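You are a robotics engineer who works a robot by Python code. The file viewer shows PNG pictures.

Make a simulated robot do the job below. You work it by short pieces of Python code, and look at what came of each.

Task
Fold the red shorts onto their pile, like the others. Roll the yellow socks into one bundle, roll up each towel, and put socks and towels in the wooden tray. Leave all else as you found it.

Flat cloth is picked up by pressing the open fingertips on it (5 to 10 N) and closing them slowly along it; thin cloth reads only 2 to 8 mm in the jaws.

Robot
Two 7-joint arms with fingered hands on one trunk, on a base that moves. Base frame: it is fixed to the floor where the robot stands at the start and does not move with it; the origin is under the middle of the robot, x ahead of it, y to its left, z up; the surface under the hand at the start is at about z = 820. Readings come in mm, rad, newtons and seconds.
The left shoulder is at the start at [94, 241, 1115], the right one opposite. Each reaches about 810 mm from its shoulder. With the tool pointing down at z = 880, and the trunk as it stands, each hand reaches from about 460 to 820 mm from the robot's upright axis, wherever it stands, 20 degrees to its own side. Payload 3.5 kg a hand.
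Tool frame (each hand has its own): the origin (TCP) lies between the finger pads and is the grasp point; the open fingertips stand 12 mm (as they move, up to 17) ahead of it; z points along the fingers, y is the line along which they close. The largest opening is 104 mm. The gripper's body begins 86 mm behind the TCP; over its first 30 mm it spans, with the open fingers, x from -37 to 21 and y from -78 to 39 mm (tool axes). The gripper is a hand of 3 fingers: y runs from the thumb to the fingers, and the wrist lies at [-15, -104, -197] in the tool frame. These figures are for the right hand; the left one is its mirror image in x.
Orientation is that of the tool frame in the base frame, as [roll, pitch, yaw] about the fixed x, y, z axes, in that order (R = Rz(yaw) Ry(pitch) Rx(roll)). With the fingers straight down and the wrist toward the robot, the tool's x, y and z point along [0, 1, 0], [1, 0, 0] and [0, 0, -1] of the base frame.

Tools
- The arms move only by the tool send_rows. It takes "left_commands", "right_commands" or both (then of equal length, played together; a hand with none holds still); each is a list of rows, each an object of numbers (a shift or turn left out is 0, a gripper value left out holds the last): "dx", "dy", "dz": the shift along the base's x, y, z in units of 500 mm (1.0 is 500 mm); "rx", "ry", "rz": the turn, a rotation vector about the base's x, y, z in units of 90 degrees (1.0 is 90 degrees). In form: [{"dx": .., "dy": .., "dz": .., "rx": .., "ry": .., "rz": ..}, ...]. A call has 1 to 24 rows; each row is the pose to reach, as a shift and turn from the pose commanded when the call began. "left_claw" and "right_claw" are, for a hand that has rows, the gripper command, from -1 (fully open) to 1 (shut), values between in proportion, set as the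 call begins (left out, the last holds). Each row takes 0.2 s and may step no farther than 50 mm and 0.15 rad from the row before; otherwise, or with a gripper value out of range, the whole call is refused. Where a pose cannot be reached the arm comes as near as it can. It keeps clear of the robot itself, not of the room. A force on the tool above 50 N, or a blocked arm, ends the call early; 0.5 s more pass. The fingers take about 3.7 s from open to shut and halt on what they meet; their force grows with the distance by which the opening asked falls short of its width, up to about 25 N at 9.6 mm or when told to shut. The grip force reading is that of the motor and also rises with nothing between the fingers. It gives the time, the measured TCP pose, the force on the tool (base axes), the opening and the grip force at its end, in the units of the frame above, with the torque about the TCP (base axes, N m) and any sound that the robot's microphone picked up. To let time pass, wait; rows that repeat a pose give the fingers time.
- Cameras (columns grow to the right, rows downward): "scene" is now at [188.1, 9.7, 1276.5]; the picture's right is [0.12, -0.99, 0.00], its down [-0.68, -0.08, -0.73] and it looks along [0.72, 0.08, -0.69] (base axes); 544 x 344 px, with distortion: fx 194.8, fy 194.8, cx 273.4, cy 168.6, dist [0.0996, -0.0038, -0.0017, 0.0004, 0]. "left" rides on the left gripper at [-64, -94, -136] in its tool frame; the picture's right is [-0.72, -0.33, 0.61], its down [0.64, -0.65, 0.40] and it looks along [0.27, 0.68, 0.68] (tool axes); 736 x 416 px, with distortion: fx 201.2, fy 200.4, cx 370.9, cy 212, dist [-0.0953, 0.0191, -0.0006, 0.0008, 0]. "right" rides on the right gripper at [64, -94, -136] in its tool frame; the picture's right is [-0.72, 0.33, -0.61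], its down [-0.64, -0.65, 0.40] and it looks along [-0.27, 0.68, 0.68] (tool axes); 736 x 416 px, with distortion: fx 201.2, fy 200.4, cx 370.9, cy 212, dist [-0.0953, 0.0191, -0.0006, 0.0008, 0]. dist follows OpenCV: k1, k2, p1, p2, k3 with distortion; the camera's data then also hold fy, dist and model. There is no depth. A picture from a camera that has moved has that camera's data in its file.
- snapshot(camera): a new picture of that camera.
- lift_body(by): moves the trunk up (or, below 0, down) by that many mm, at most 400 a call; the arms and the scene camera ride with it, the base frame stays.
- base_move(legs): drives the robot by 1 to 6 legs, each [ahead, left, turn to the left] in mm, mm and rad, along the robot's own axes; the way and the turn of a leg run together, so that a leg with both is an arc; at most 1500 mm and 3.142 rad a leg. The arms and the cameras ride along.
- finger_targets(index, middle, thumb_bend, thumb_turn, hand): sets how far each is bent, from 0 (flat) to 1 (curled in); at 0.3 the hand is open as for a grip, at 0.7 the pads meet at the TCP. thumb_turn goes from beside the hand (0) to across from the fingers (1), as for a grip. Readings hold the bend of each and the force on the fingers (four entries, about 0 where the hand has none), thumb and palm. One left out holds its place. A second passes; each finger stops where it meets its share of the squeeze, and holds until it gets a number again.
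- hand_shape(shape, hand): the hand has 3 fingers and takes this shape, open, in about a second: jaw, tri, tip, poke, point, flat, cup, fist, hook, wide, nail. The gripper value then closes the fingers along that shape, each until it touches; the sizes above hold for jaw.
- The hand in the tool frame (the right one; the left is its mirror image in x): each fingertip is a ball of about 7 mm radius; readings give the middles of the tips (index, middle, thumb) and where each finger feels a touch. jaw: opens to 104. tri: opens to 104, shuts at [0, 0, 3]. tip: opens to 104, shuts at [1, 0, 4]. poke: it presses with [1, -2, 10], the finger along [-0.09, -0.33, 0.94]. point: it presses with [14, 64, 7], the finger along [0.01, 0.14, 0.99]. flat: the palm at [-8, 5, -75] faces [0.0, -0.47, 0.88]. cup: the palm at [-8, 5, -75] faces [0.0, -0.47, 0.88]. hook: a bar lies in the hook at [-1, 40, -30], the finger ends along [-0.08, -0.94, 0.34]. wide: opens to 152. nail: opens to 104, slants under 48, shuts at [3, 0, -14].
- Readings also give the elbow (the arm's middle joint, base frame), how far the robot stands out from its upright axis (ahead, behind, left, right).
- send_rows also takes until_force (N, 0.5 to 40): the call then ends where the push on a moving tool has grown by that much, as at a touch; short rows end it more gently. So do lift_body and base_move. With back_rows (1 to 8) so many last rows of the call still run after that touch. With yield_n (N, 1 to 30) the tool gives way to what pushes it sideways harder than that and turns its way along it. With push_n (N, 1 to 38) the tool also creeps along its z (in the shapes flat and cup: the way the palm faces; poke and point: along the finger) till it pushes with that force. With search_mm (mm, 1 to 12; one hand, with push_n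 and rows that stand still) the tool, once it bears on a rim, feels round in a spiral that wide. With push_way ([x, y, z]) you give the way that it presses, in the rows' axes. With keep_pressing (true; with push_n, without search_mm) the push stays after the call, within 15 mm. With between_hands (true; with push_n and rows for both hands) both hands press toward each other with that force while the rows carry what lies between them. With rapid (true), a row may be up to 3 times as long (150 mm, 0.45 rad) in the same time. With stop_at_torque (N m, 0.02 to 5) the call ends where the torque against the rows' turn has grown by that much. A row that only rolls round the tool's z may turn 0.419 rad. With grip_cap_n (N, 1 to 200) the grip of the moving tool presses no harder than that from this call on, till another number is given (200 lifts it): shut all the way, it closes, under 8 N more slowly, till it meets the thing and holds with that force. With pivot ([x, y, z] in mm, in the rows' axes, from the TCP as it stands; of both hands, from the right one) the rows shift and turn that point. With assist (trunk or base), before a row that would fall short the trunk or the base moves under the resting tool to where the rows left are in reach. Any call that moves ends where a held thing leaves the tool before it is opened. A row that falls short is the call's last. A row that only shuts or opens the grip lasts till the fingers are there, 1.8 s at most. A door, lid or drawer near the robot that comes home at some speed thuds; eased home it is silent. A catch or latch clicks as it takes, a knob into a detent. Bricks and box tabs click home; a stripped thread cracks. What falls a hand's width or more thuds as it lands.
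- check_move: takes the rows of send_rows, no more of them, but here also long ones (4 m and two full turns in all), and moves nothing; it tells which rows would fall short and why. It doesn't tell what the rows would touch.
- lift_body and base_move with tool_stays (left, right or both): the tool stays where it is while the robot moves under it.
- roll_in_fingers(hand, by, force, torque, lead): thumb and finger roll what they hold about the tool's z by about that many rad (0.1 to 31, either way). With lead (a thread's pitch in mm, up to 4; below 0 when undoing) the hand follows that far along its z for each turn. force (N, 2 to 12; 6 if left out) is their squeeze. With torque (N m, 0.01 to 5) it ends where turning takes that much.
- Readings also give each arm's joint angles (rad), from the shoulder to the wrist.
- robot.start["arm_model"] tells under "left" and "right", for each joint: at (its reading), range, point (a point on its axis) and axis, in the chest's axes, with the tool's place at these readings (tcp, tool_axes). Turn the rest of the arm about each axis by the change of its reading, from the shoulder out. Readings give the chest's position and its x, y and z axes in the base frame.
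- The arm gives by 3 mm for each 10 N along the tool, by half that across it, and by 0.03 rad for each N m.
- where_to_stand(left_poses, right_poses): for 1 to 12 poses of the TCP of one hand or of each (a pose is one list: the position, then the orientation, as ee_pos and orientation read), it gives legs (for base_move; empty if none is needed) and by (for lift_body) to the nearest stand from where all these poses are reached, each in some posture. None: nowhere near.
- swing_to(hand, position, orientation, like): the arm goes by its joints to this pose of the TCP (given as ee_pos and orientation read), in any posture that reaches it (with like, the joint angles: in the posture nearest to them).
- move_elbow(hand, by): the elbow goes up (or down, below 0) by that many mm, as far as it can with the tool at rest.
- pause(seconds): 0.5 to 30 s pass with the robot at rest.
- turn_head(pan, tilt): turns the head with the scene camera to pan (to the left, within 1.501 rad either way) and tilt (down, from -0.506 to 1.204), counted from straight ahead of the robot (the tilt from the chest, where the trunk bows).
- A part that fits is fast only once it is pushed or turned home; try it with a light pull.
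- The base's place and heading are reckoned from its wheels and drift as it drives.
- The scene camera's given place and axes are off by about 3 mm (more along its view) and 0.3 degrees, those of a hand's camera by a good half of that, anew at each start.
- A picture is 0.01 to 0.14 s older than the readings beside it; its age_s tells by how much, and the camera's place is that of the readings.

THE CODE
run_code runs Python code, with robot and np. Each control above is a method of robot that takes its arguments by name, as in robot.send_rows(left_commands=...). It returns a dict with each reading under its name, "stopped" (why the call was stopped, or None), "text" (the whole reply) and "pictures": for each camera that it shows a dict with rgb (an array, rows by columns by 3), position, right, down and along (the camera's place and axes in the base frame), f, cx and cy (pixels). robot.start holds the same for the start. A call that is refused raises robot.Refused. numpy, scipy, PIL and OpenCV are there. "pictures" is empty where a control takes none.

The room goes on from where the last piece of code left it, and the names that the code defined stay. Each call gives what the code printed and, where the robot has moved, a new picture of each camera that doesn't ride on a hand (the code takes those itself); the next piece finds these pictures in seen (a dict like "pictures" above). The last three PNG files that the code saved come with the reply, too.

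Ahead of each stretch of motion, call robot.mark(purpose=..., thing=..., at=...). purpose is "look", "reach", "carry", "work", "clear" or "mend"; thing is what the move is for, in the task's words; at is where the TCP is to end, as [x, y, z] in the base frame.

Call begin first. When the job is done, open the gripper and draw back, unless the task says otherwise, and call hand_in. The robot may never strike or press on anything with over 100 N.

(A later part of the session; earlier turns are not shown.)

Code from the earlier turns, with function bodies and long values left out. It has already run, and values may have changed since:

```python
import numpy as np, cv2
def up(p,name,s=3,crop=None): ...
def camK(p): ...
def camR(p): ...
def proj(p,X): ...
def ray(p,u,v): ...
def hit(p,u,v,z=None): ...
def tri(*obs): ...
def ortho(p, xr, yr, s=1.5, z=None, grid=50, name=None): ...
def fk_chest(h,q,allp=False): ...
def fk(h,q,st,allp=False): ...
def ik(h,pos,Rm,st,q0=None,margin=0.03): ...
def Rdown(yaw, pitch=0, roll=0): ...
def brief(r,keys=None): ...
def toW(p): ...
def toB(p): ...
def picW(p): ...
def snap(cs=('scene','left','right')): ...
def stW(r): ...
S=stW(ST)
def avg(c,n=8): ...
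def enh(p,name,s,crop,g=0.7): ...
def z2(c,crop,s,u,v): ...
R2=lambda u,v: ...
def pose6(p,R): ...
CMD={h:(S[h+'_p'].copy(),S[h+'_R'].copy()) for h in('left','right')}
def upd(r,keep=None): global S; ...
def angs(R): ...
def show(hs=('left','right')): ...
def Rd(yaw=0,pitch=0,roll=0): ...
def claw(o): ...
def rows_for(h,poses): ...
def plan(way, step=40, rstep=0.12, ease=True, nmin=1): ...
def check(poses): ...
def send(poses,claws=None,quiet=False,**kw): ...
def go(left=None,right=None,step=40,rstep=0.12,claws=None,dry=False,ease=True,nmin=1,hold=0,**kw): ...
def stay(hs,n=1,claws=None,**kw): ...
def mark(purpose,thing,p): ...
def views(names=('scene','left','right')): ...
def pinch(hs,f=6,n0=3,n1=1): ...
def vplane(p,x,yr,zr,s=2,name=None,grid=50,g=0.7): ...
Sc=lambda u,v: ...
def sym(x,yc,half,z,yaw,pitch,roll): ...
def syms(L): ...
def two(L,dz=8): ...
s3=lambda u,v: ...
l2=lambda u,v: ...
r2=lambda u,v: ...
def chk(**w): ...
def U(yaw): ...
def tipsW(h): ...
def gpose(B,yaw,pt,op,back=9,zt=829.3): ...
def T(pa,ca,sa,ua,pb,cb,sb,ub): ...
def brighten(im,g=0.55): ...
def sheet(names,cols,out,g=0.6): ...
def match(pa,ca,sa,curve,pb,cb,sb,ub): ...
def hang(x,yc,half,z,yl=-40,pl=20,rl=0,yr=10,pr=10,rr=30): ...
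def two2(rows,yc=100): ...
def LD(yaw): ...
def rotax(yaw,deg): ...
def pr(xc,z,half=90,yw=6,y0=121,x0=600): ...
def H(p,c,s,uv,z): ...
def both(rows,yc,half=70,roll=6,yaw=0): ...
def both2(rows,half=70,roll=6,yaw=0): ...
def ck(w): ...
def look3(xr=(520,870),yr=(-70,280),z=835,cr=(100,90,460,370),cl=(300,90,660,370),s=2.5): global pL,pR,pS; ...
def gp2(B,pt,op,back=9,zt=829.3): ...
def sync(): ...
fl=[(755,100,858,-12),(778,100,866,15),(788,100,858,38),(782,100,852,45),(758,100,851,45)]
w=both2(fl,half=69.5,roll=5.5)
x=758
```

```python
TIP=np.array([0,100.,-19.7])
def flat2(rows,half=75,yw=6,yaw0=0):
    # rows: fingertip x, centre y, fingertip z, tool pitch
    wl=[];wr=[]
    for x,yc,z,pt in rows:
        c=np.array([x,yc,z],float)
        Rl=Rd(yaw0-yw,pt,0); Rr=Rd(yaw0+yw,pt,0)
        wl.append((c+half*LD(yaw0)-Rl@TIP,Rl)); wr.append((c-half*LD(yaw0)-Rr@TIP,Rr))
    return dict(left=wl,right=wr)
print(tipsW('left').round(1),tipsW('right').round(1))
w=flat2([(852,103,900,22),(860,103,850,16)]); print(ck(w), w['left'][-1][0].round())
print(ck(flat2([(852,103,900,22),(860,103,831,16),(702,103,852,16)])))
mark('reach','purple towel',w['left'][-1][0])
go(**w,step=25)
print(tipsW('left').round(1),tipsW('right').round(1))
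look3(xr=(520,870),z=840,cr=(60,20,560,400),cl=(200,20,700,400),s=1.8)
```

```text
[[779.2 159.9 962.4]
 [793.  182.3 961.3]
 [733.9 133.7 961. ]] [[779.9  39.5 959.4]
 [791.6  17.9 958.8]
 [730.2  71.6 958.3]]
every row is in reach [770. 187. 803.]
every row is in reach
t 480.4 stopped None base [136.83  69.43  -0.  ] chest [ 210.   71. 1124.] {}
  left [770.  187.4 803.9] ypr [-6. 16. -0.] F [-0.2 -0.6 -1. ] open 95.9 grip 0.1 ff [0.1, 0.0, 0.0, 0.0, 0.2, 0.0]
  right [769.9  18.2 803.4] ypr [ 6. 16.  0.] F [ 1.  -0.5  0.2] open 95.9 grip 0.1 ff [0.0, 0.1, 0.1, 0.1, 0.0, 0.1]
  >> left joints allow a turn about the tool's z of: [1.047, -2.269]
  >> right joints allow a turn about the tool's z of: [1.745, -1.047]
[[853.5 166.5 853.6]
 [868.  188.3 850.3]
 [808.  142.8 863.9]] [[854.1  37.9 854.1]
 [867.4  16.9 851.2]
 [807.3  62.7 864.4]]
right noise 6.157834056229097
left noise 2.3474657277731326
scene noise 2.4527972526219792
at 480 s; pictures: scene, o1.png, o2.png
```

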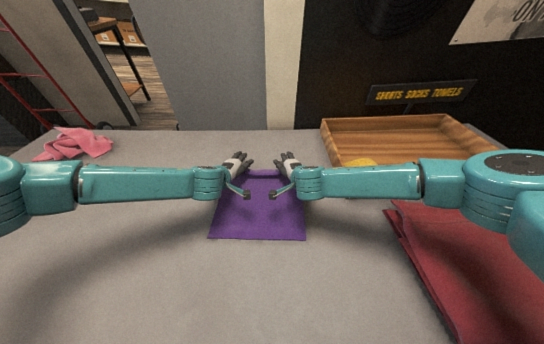

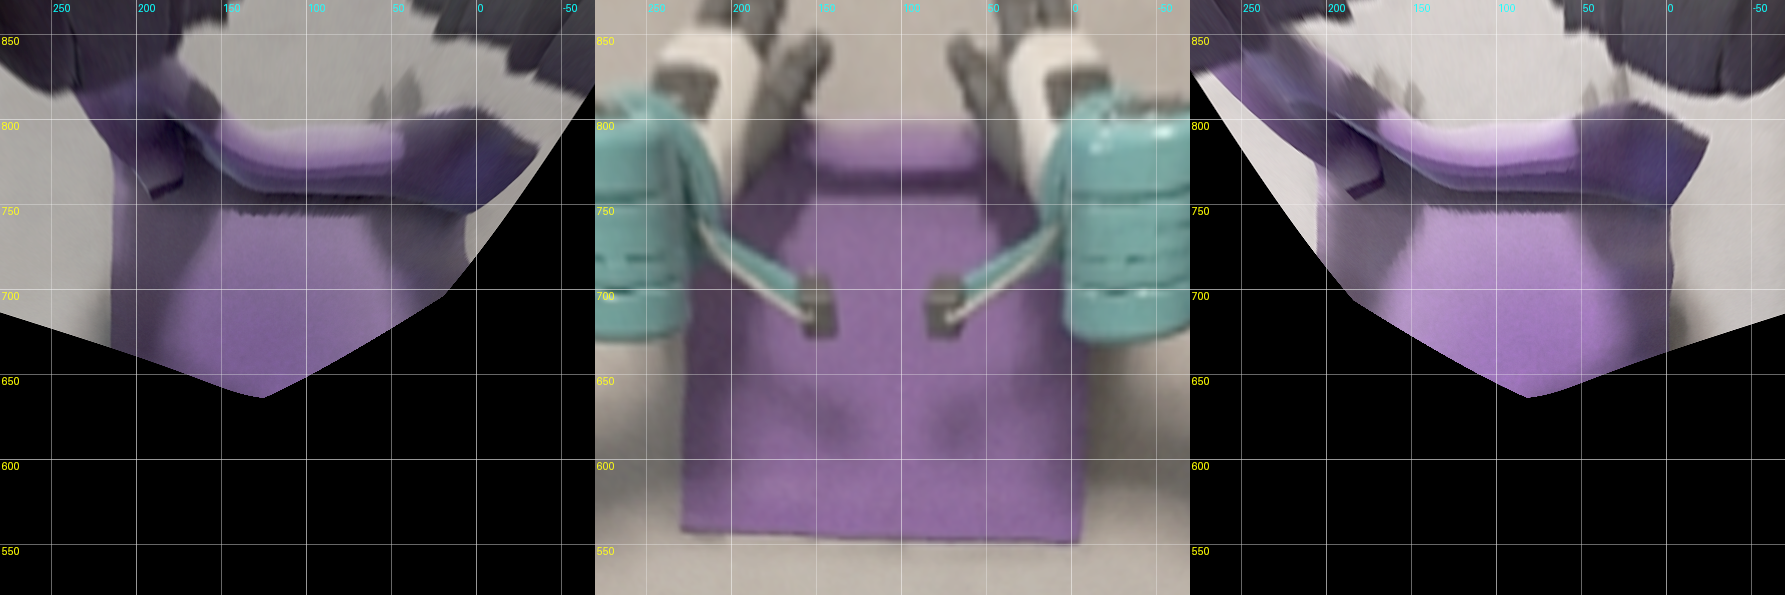

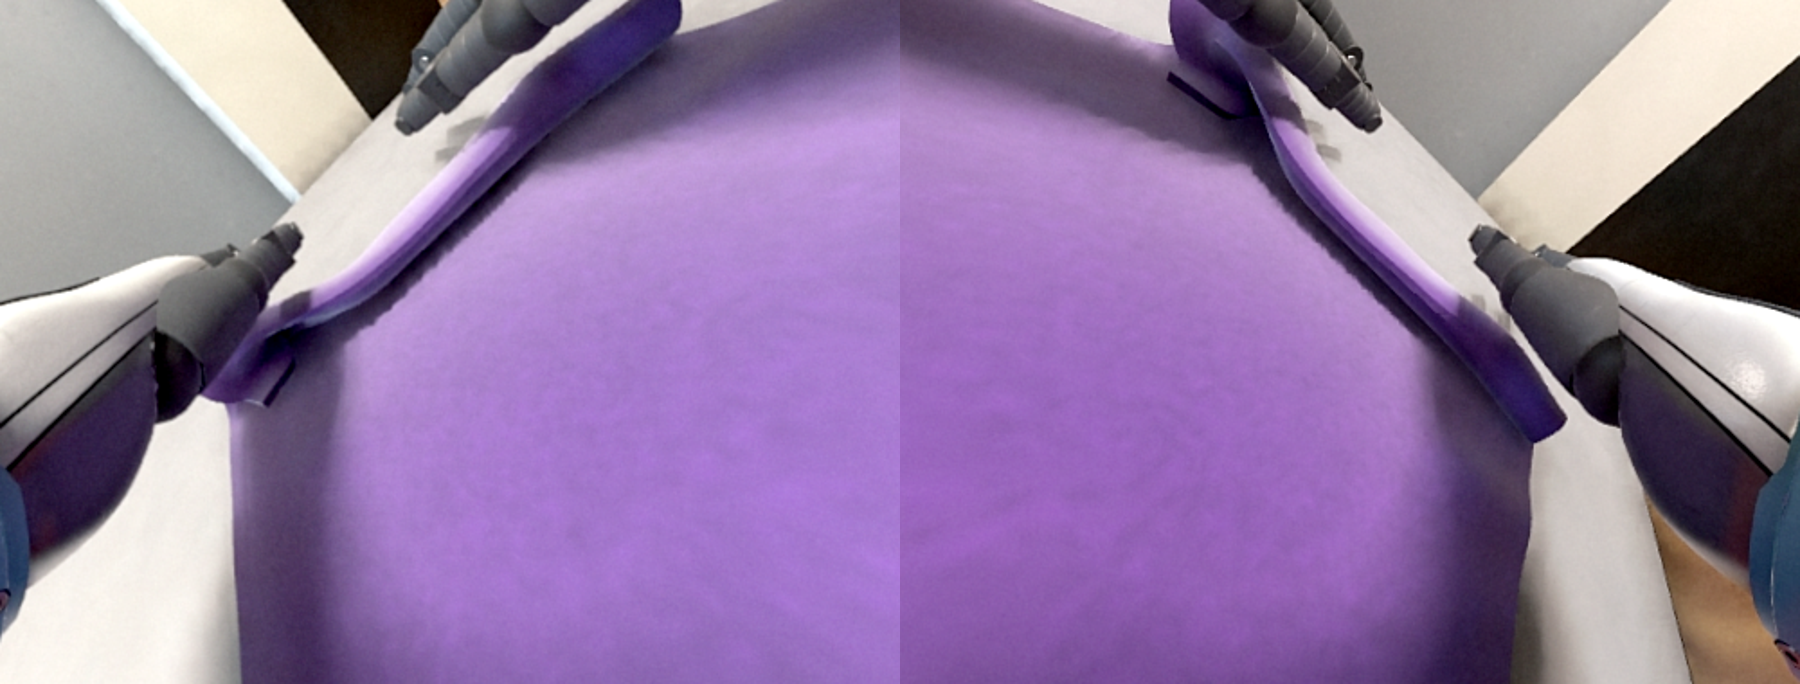

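```python
w=flat2([(858,103,836,16),(848,103,832,16),(820,103,834,16),(778,103,839,16)])
mark('work','purple towel',w['left'][-1][0])
go(**w,step=10)
print(tipsW('left').round(1),tipsW('right').round(1))
look3(xr=(520,870),z=840,cr=(60,0,560,380),cl=(200,0,700,380),s=1.8)
```

```text
t 483.1 stopped None base [136.83  69.43  -0.  ] chest [ 210.   71. 1124.] {}
  left [688.2 187.8 793.2] ypr [-6. 16. -0.] F [ 0.8 -0.6 -1.3] open 95.9 grip 0.0 ff [0.0, 0.0, 0.1, 0.0, 0.1, 0.0]
  right [687.4  18.7 791.9] ypr [ 6. 16.  0.] F [ 0.7 -0.1  0.7] open 0.0 grip 0.0 ff [0.0, 0.1, 0.0, 0.0, 0.0, 0.1]
  >> left joints allow a turn about the tool's z of: [1.222, -1.92]
  >> right joints allow a turn about the tool's z of: [1.92, -1.396]
[[771.7 166.9 842.9]
 [786.2 188.8 839.6]
 [726.3 143.1 853.2]] [[772.3  37.8 840.1]
 [784.9  17.4 839.7]
 [724.8  63.2 852.9]]
right noise 3.90458429138796
left noise 2.187445565078038
scene noise 2.44312514249886
at 483 s; pictures: scene, o1.png, o2.png
```

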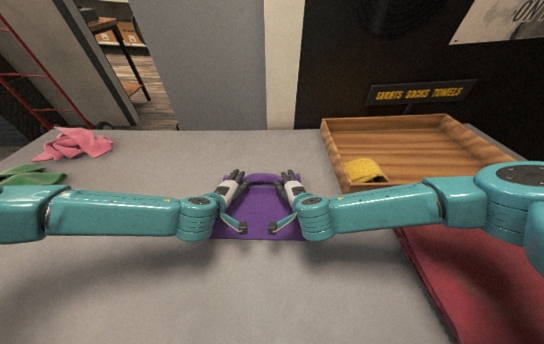

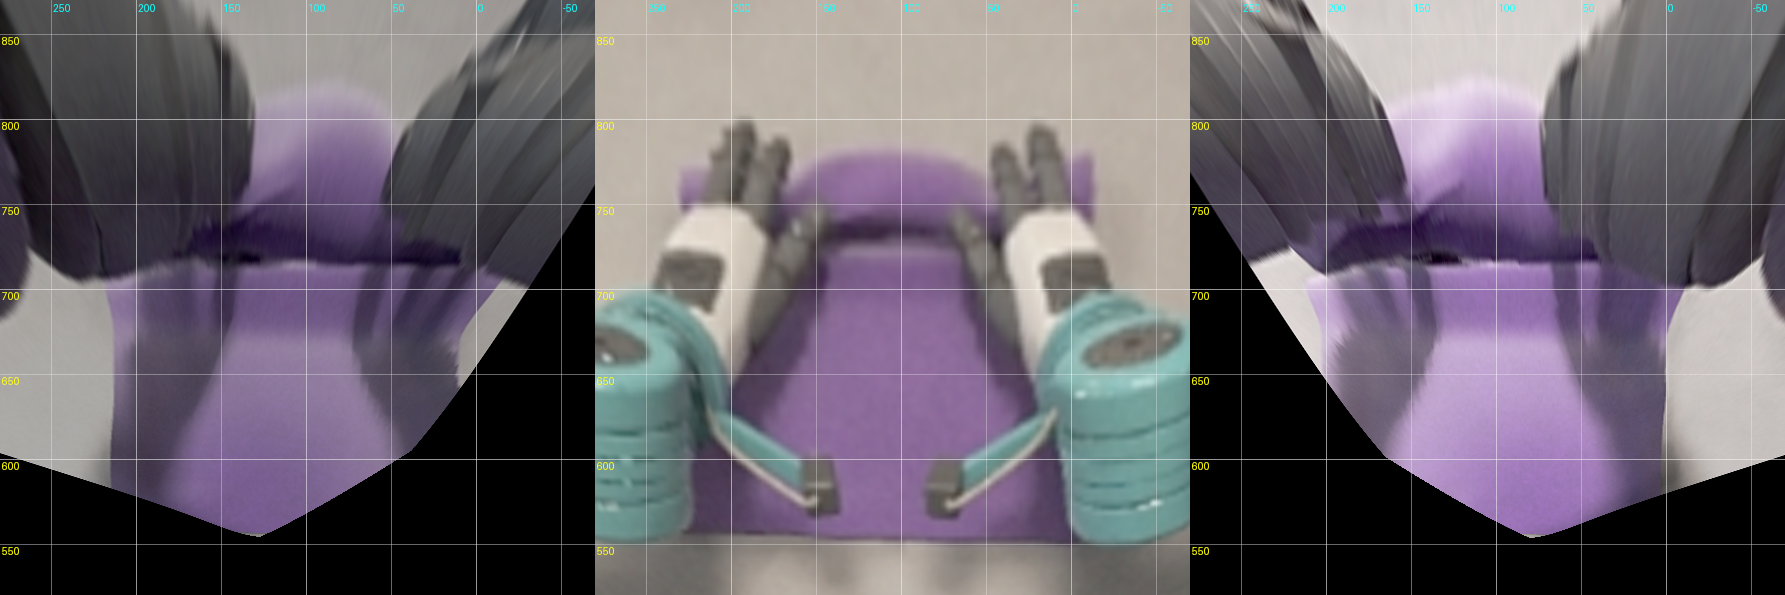

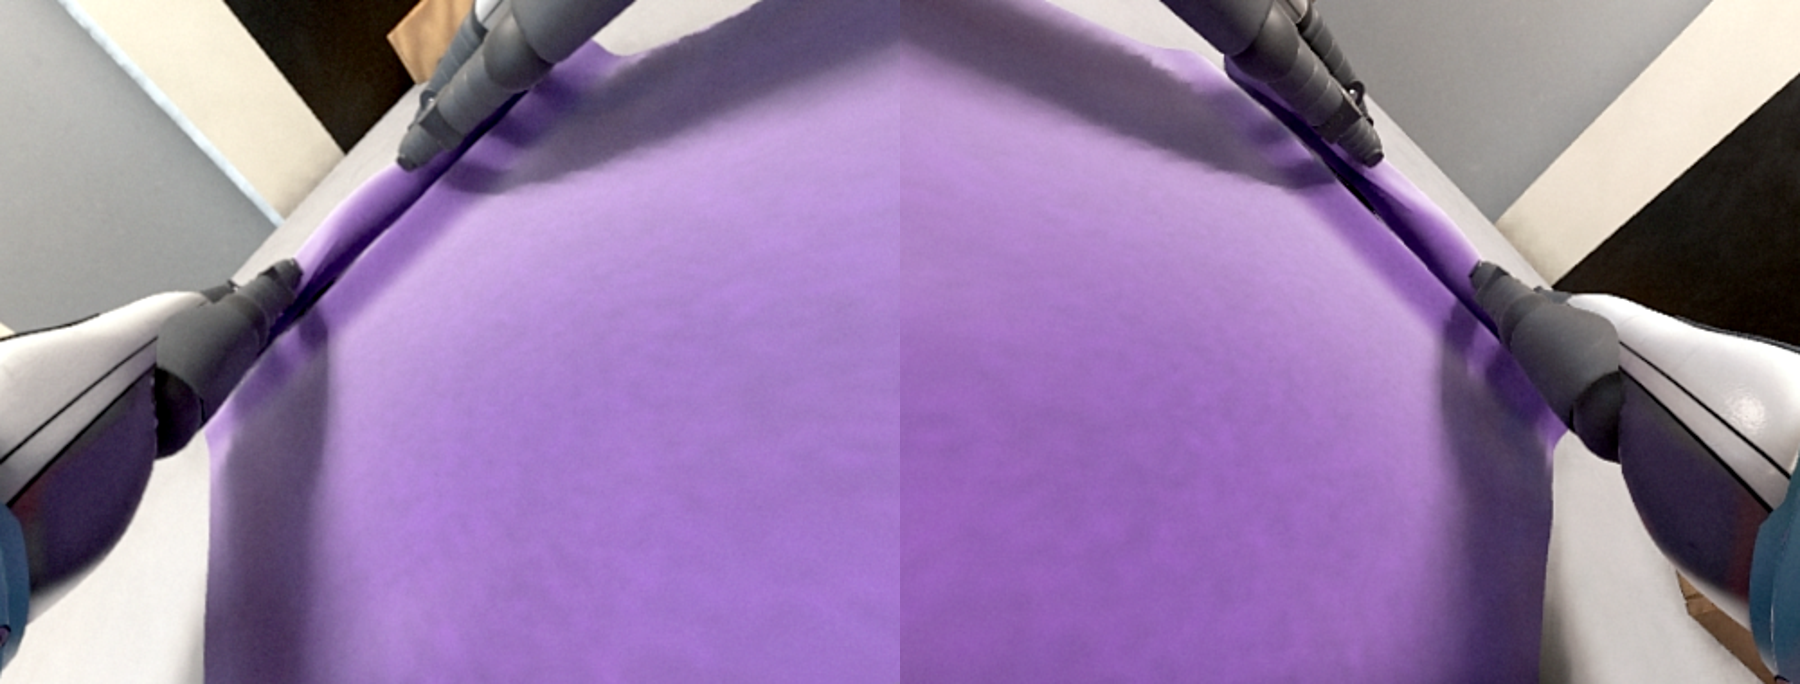

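```python
w=flat2([(770,103,845,16),(745,103,849,16),(722,103,851,16)])
go(**w,step=10)
look3(xr=(520,870),z=840,cr=(60,0,560,380),cl=(200,0,700,380),s=1.8)
```

```text
t 484.9 stopped None base [136.83  69.43  -0.  ] chest [ 210.   71. 1123.] {}
  left [632.2 187.7 804.9] ypr [-6. 16. -0.] F [ 1.1 -0.8 -0.7] open 95.9 grip 0.1 ff [0.0, 0.0, 0.1, 0.0, 0.1, 0.0]
  right [631.5  18.8 804.3] ypr [ 6. 16.  0.] F [ 0.5 -0.   0.6] open 0.0 grip 0.1 ff [0.1, 0.0, 0.0, 0.0, 0.0, 0.1]
  >> left joints allow a turn about the tool's z of: [1.222, -1.396]
  >> right joints allow a turn about the tool's z of: [1.396, -1.571]
right noise 3.2469331364966556
left noise 9.50280230978261
scene noise 2.43922067373461
at 485 s; pictures: scene, o1.png, o2.png
```

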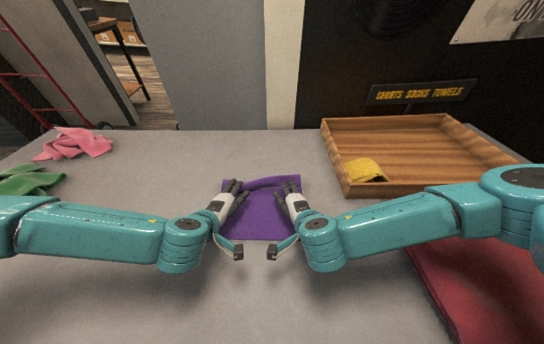

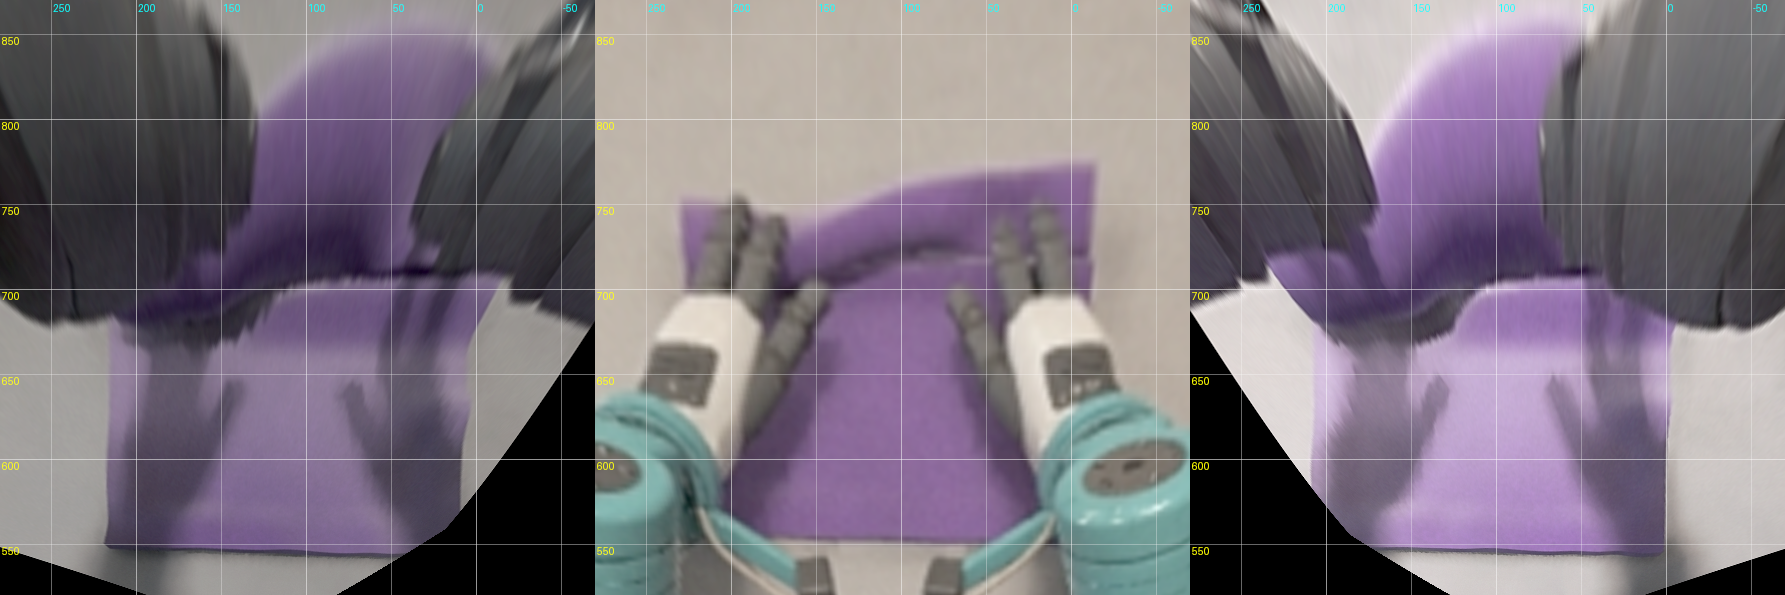

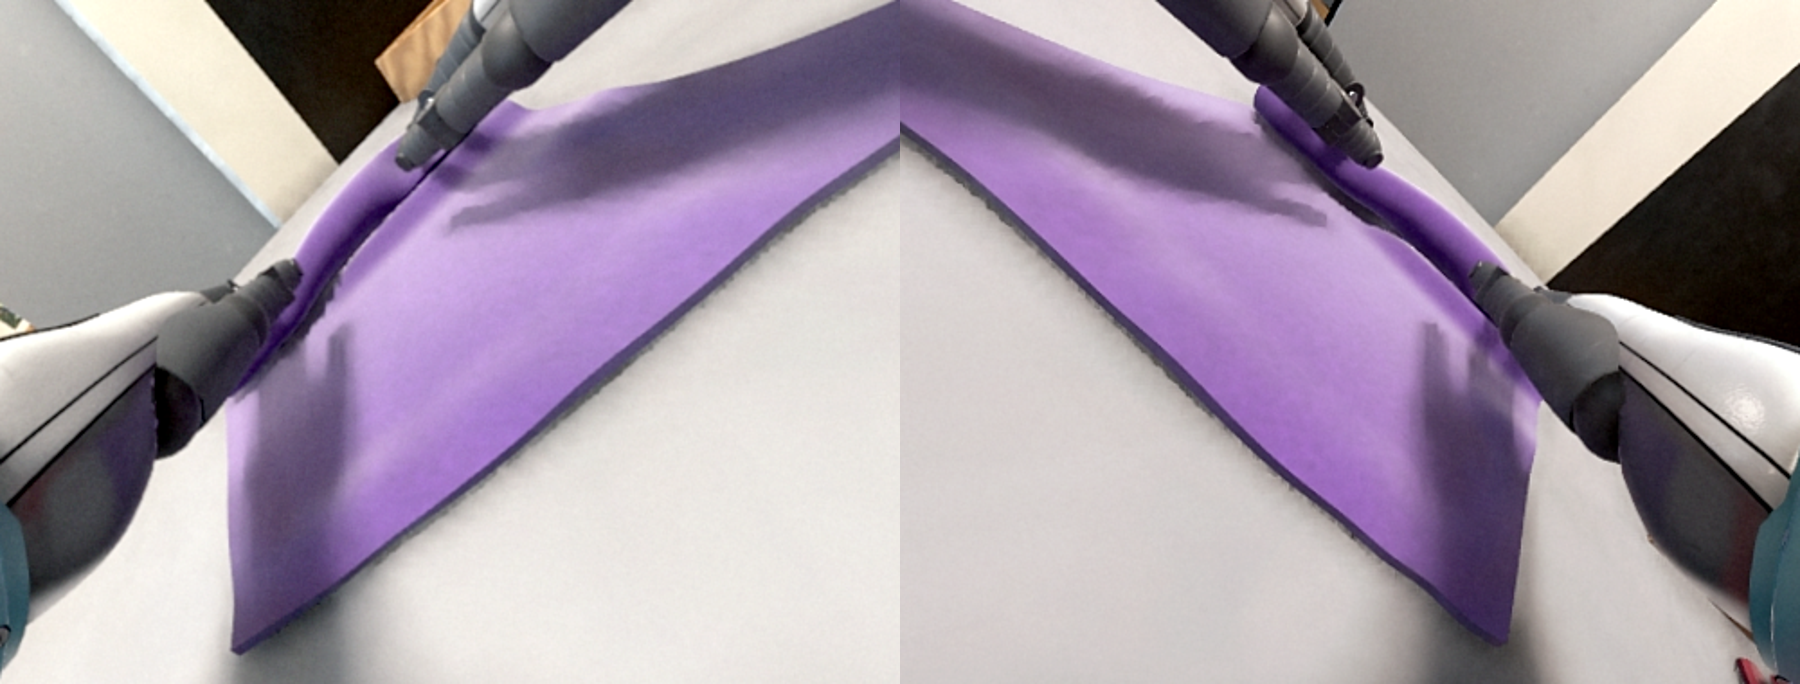

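```python
def flatLR(L,R,yc=103,half=75,yw=6):
    wl=[];wr=[]
    for (x,z,pt) in L:
        Rl=Rd(-yw,pt,0); wl.append((np.array([x,yc+half,z])-Rl@TIP,Rl))
    for (x,z,pt) in R:
        Rr=Rd(yw,pt,0); wr.append((np.array([x,yc-half,z])-Rr@TIP,Rr))
    return dict(left=wl,right=wr)
w=flatLR([(720,872,16),(765,878,16),(800,858,16)],[(724,872,16),(780,876,16),(828,852,16)])
mark('reach','purple towel',w['left'][-1][0])
go(**w,step=22)
look3(xr=(520,870),z=840,cr=(60,0,560,380),cl=(200,0,700,380),s=1.8)
```

```text
t 486.9 stopped None base [136.83  69.43  -0.  ] chest [ 210.   71. 1123.] {}
  left [710.2 187.5 811.9] ypr [-6. 16. -0.] F [ 0.7 -0.9 -0.6] open 95.9 grip 0.1 ff [0.0, 0.1, 0.0, 0.1, 0.1, 0.1]
  right [737.8  19.  805.4] ypr [ 6. 16.  0.] F [0.3 0.2 0.6] open 0.0 grip 0.0 ff [0.0, 0.0, 0.1, 0.1, 0.0, 0.0]
  >> left joints allow a turn about the tool's z of: [1.222, -1.92]
  >> right joints allow a turn about the tool's z of: [2.269, -1.222]
right noise 12.060599132525084
left noise 3.121939668687291
scene noise 2.44203146374829
at 487 s; pictures: scene, o1.png, o2.png
```

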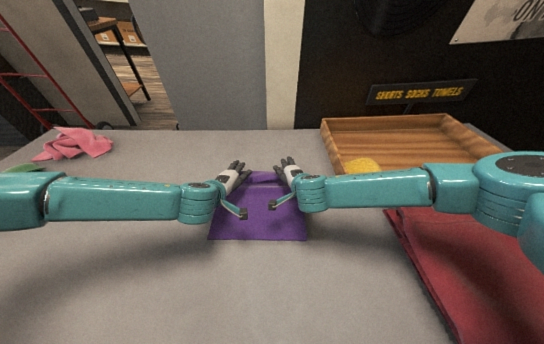

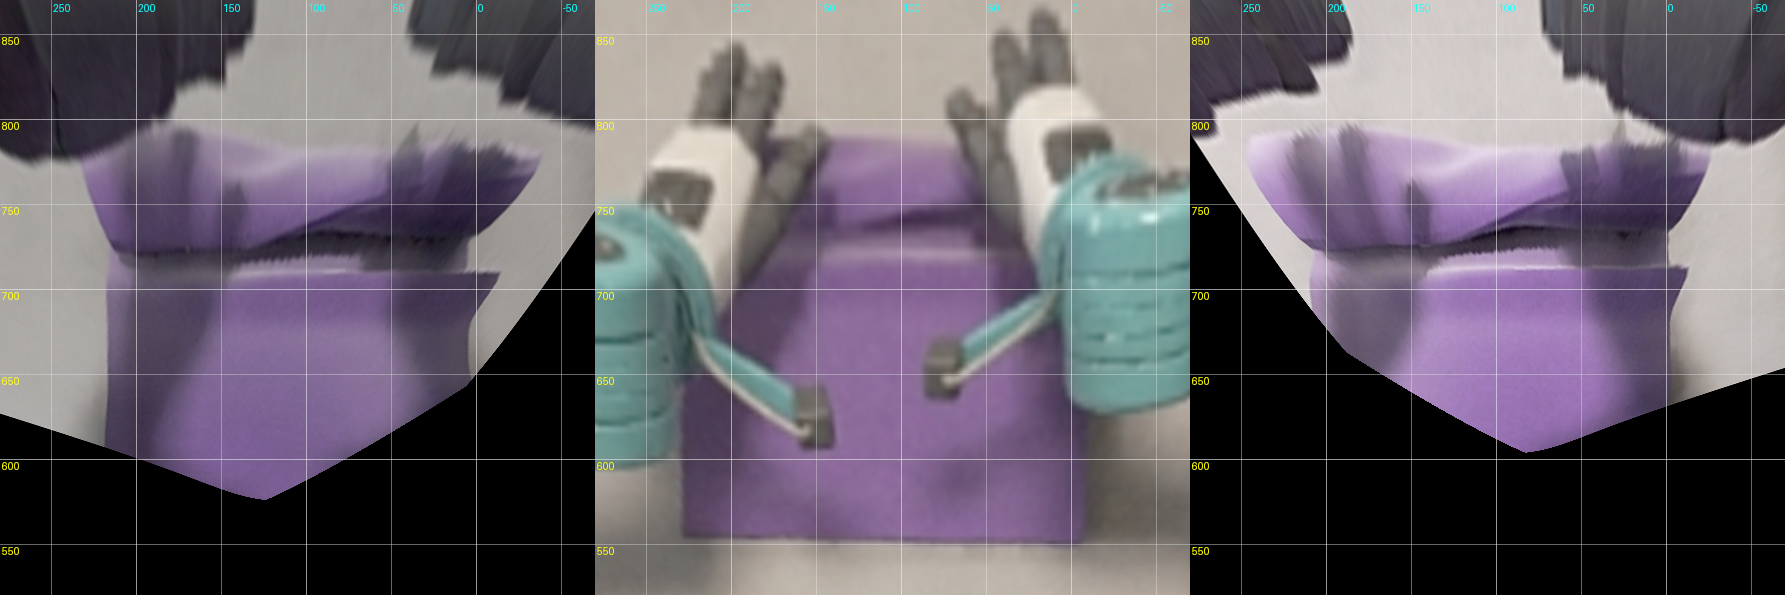

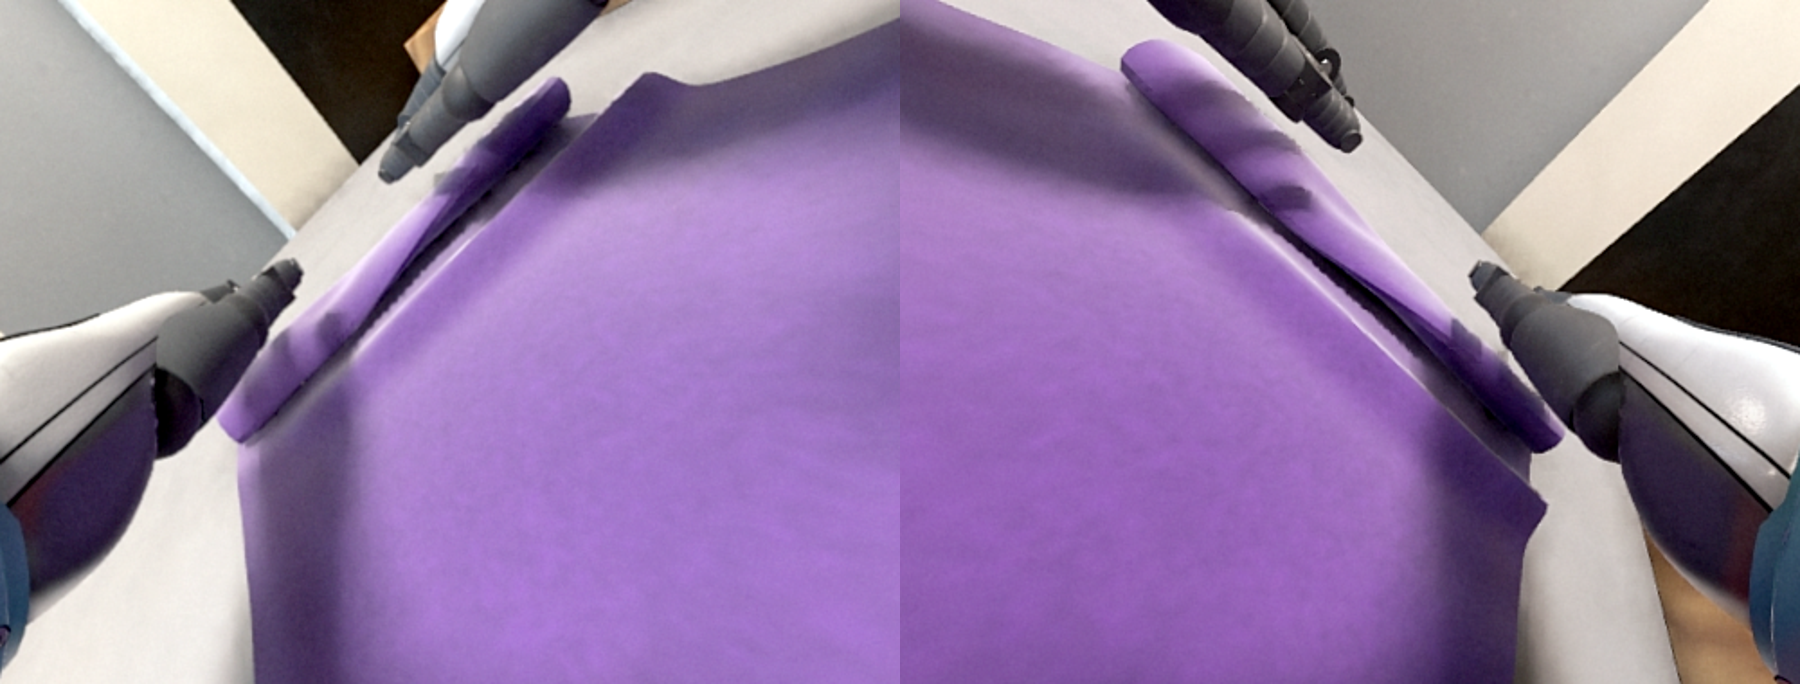

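```python
w=both2([(690,103,890,0)],half=70,roll=5.5)
mark('mend','purple towel',w['left'][-1][0])
go(**w,step=28,quiet=True)
for h in('left','right'):
    r=robot.hand_shape(shape='jaw',hand=h); upd(r,keep=dict(CMD))
go(**both2([(668,103,848,-14)],half=70,roll=5.5),nmin=10,claws={'left':24,'right':24},hold=3,quiet=True)
go(**both2([(668,103,832,-14)],half=70,roll=5.5),step=5,ease=False,until_force=3.5)
print(tipsW('left').round(1),tipsW('right').round(1))
z=(S['left_p'][2]+S['right_p'][2])/2
w=both2([(566,103,z,-14)],half=70,roll=5.5); print(ck(w))
go(**w,step=15)
look3(xr=(420,770),z=835)
```

```text
t 494.2 stopped stopped in row 4 (right hand): the force on the tool changed by as much as was asked; the commanded pose now lies on the row's line, as far along as the tool got base [136.83  69.43  -0.  ] chest [ 209.   71. 1124.] {}
  left [668.5 173.4 838.9] ypr [ -0. -14.  -6.] F [ 0.6 -0.3  3.1] open 24.4 grip 0.1 ff [0.1, 0.0, 0.0, 0.0, 0.0, 0.0]
  right [668.1  33.9 838.8] ypr [ -0. -14.   6.] F [-0.4 -0.2  2. ] open 24.4 grip 0.2 ff [0.0, 0.0, 0.0, 0.0, 0.0, 0.0]
  >> left joints allow a turn about the tool's z of: [2.269, -2.094]
  >> right joints allow a turn about the tool's z of: [1.745, -2.094]
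  >> stopped in row 4 (right hand): the force on the tool changed by as much as was asked; the commanded pose now lies on the row's line, as far along as the tool got
[[686.  167.4 830.9]
 [685.5 183.8 828.8]
 [648.3 173.  840.4]] [[686.   40.  830.9]
 [685.3  23.3 830.4]
 [647.7  33.3 840.3]]
every row is in reach
t 496.3 stopped None base [136.83  69.43  -0.  ] chest [ 209.   71. 1124.] {}
  left [566.2 172.8 839.1] ypr [  0. -14.  -5.] F [ 2.2 -0.8  4. ] open 24.0 grip 0.0 ff [0.0, 0.0, 0.0, 0.0, 0.0, 0.0]
  right [566.3  32.3 839.4] ypr [  0. -14.   6.] F [0.7 0.8 2.5] open 24.6 grip 0.1 ff [0.1, 0.0, 0.0, 0.1, 0.1, 0.0]
  >> left joints allow a turn about the tool's z of: [4.189, -2.269]
  >> right joints allow a turn about the tool's z of: [2.269, -4.014]
right noise 2.425951086956522
left noise 5.76694667990524
scene noise 2.430326963634291
at 496 s; pictures: scene, o1.png, o2.png
```

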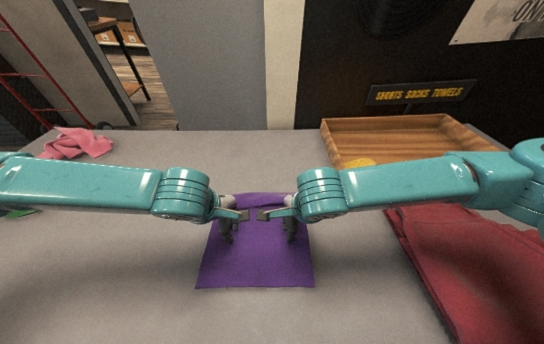

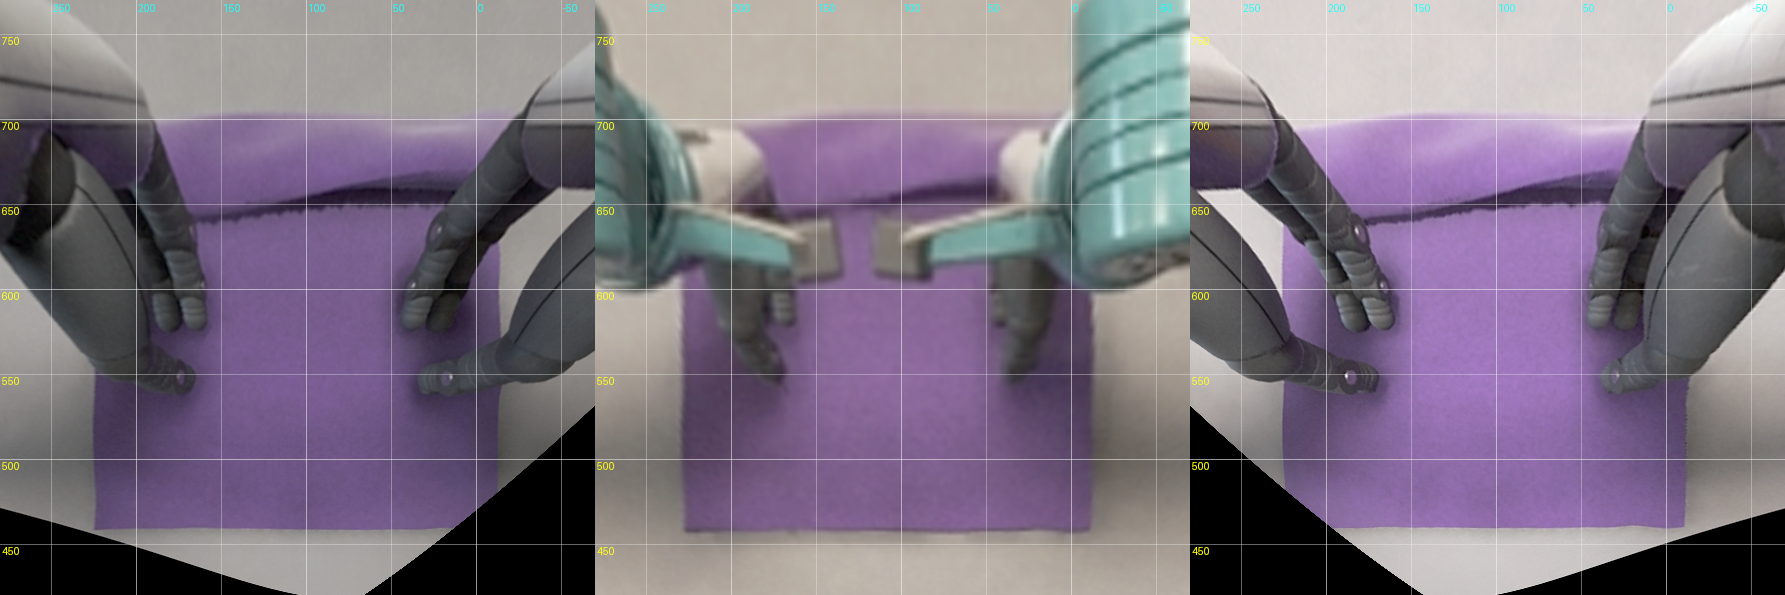

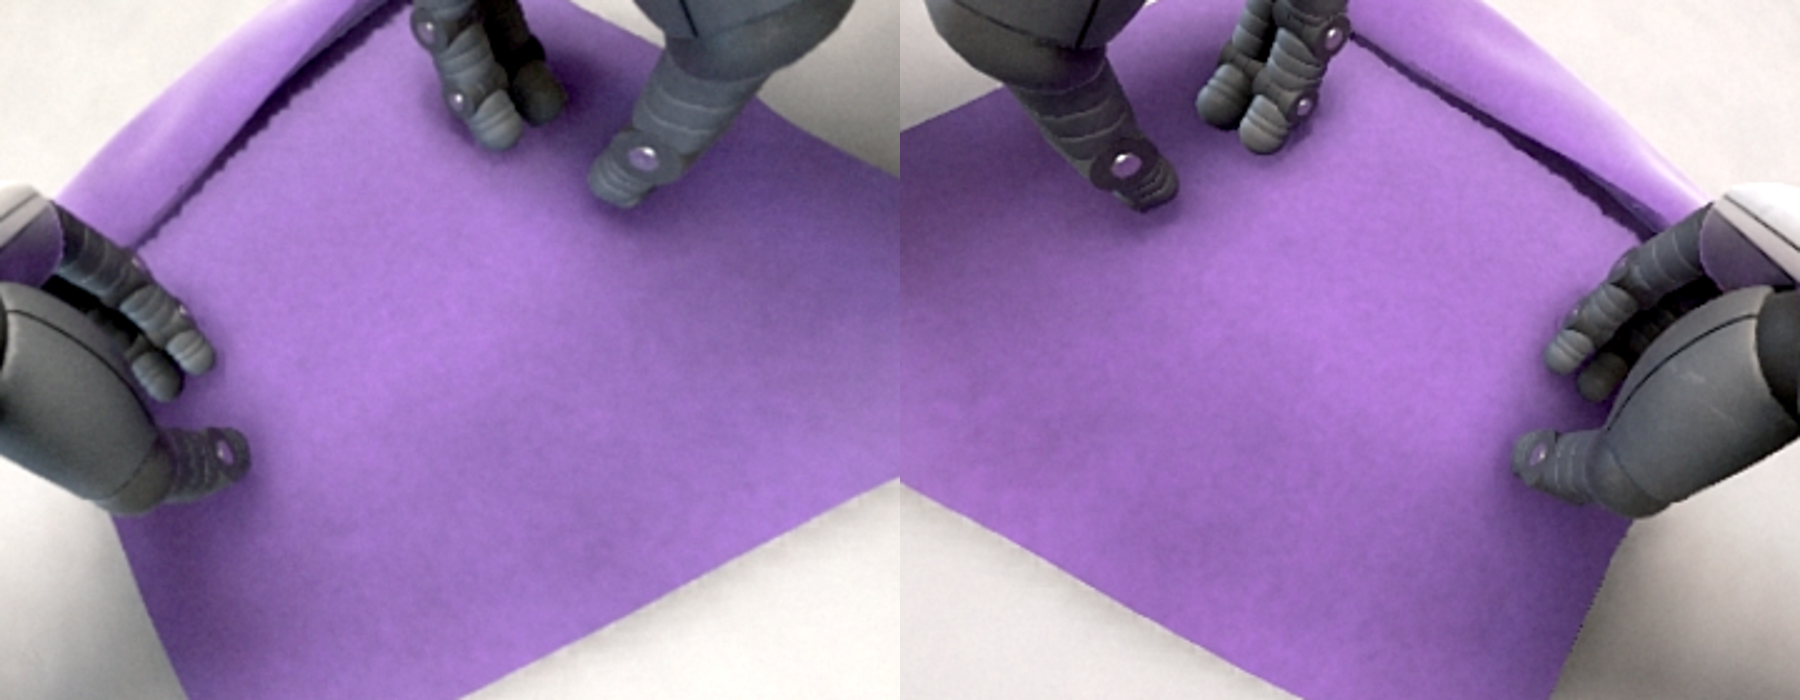

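```python
sync()
wl=[(np.array([575,173,862.]),Rd(0,-14,-5.5)),(np.array([635,176,885.]),Rd(0,-14,-5.5)),(np.array([672,178,885.]),Rd(0,-14,-5.5))]
wr=[(np.array([575,33,862.]),Rd(0,-8,5.5)),(np.array([640,35,876.]),Rd(0,12,5.5)),(np.array([669,36,862.]),Rd(0,22,5.5))]
print(ck(dict(left=wl,right=wr)))
mark('reach','purple towel',[670,36,845])
go(left=wl,right=wr,step=22,claws={'left':27,'right':27})
look3(xr=(450,800),z=838)
```

```text
every row is in reach
t 498.2 stopped None base [136.83  69.43  -0.  ] chest [ 210.   71. 1123.] {}
  left [671.7 178.4 884.5] ypr [ -0. -15.  -6.] F [ 0.3 -0.1  1.1] open 27.7 grip 0.0 ff [0.1, 0.0, 0.1, 0.1, 0.0, 0.0]
  right [668.7  36.6 861.1] ypr [ 0. 22.  5.] F [ 0.3 -0.4  0.7] open 28.2 grip 0.1 ff [0.0, 0.0, 0.0, 0.1, 0.0, 0.0]
  >> left joints allow a turn about the tool's z of: [2.269, -2.094]
  >> right joints allow a turn about the tool's z of: [1.222, -3.84]
right noise 20.118448212792643
left noise 6.670192960911371
scene noise 2.4428828944368446
at 498 s; pictures: scene, o1.png, o2.png
```

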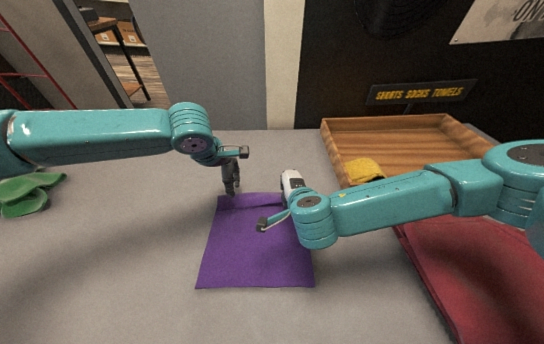

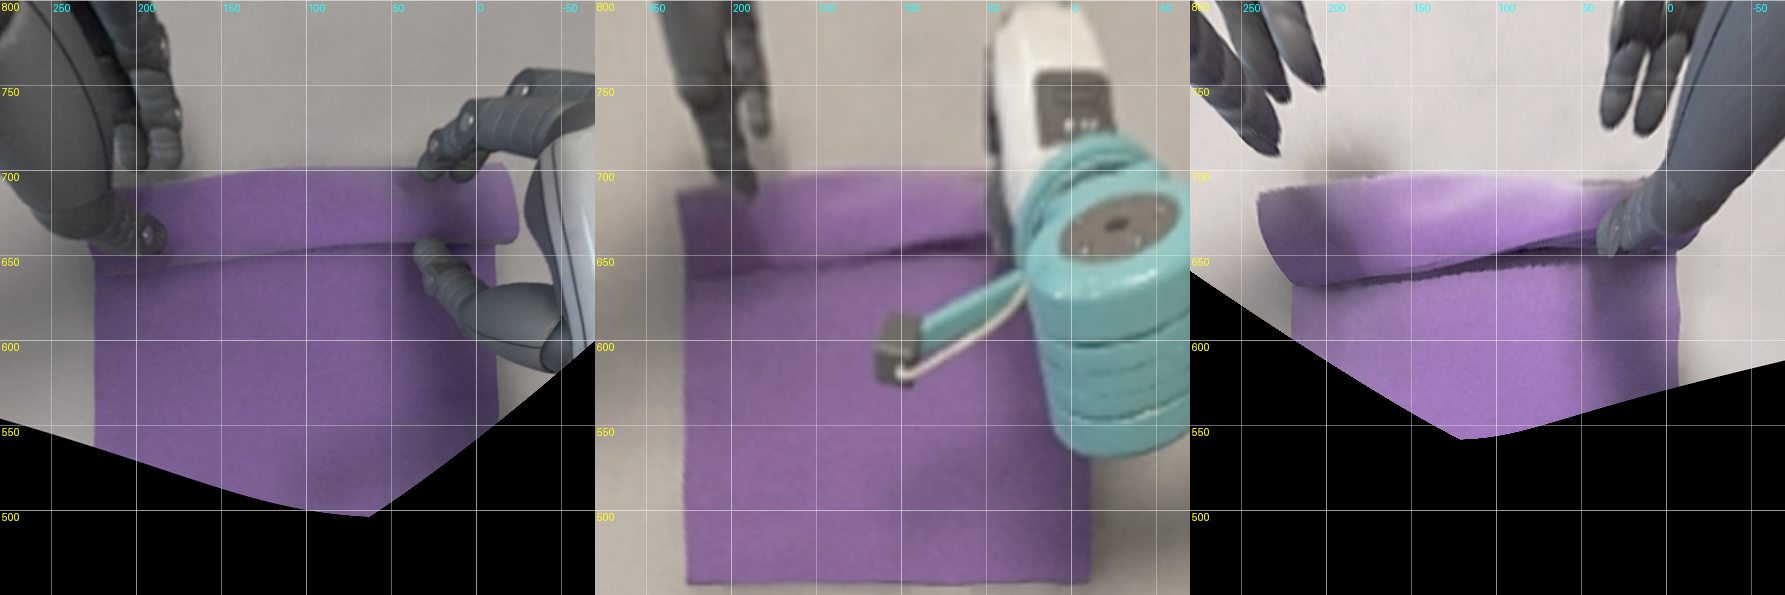

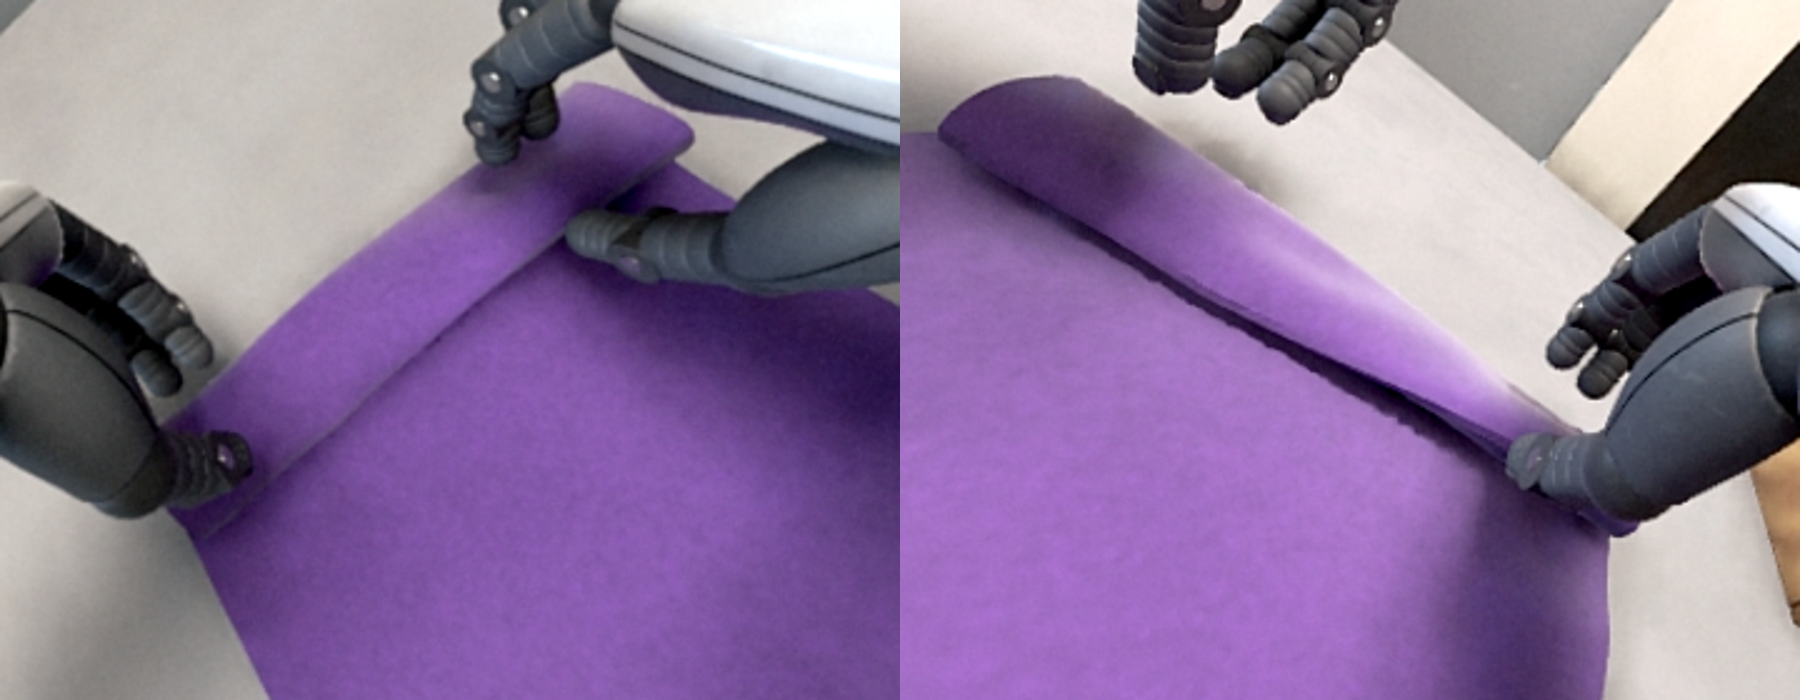

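```python
R_=Rd(0,24,5.5)
mark('work','purple towel',[640,36,850])
go(right=[(np.array([665,36,845.5]),R_)],step=9,quiet=True)
go(right=[(np.array([665,36,841.]),R_)],nmin=4,ease=False,hold=1,claws={'right':3})
go(right=[(np.array([660,36,848.]),Rd(0,32,5.5)),(np.array([641,36,849.]),Rd(0,42,5.5))],step=10)
look3(xr=(450,800),z=838)
```

```text
t 500.5 stopped None base [136.83  69.43  -0.  ] chest [ 210.   71. 1124.] {}
  right [664.5  36.2 840.6] ypr [ 0. 24.  5.] F [ 0.7 -0.1  2.9] open 4.4 grip 9.1 ff [0.0, 0.0, 0.0, 0.1, 0.0, 0.0]
  >> right joints allow a turn about the tool's z of: [1.396, -3.665]
t 501.8 stopped None base [136.83  69.43  -0.  ] chest [ 209.   71. 1124.] {}
  right [640.5  36.7 848.8] ypr [ 0. 42.  5.] F [ 2.7 -1.2  1. ] open 1.1 grip 1.2 ff [0.1, 0.0, 0.1, 0.0, 0.1, 0.1]
  >> right joints allow a turn about the tool's z of: [1.396, -2.094]
right noise 6.08363925759476
left noise 6.568672920150502
scene noise 2.448110821363429
at 502 s; pictures: scene, o1.png, o2.png
```

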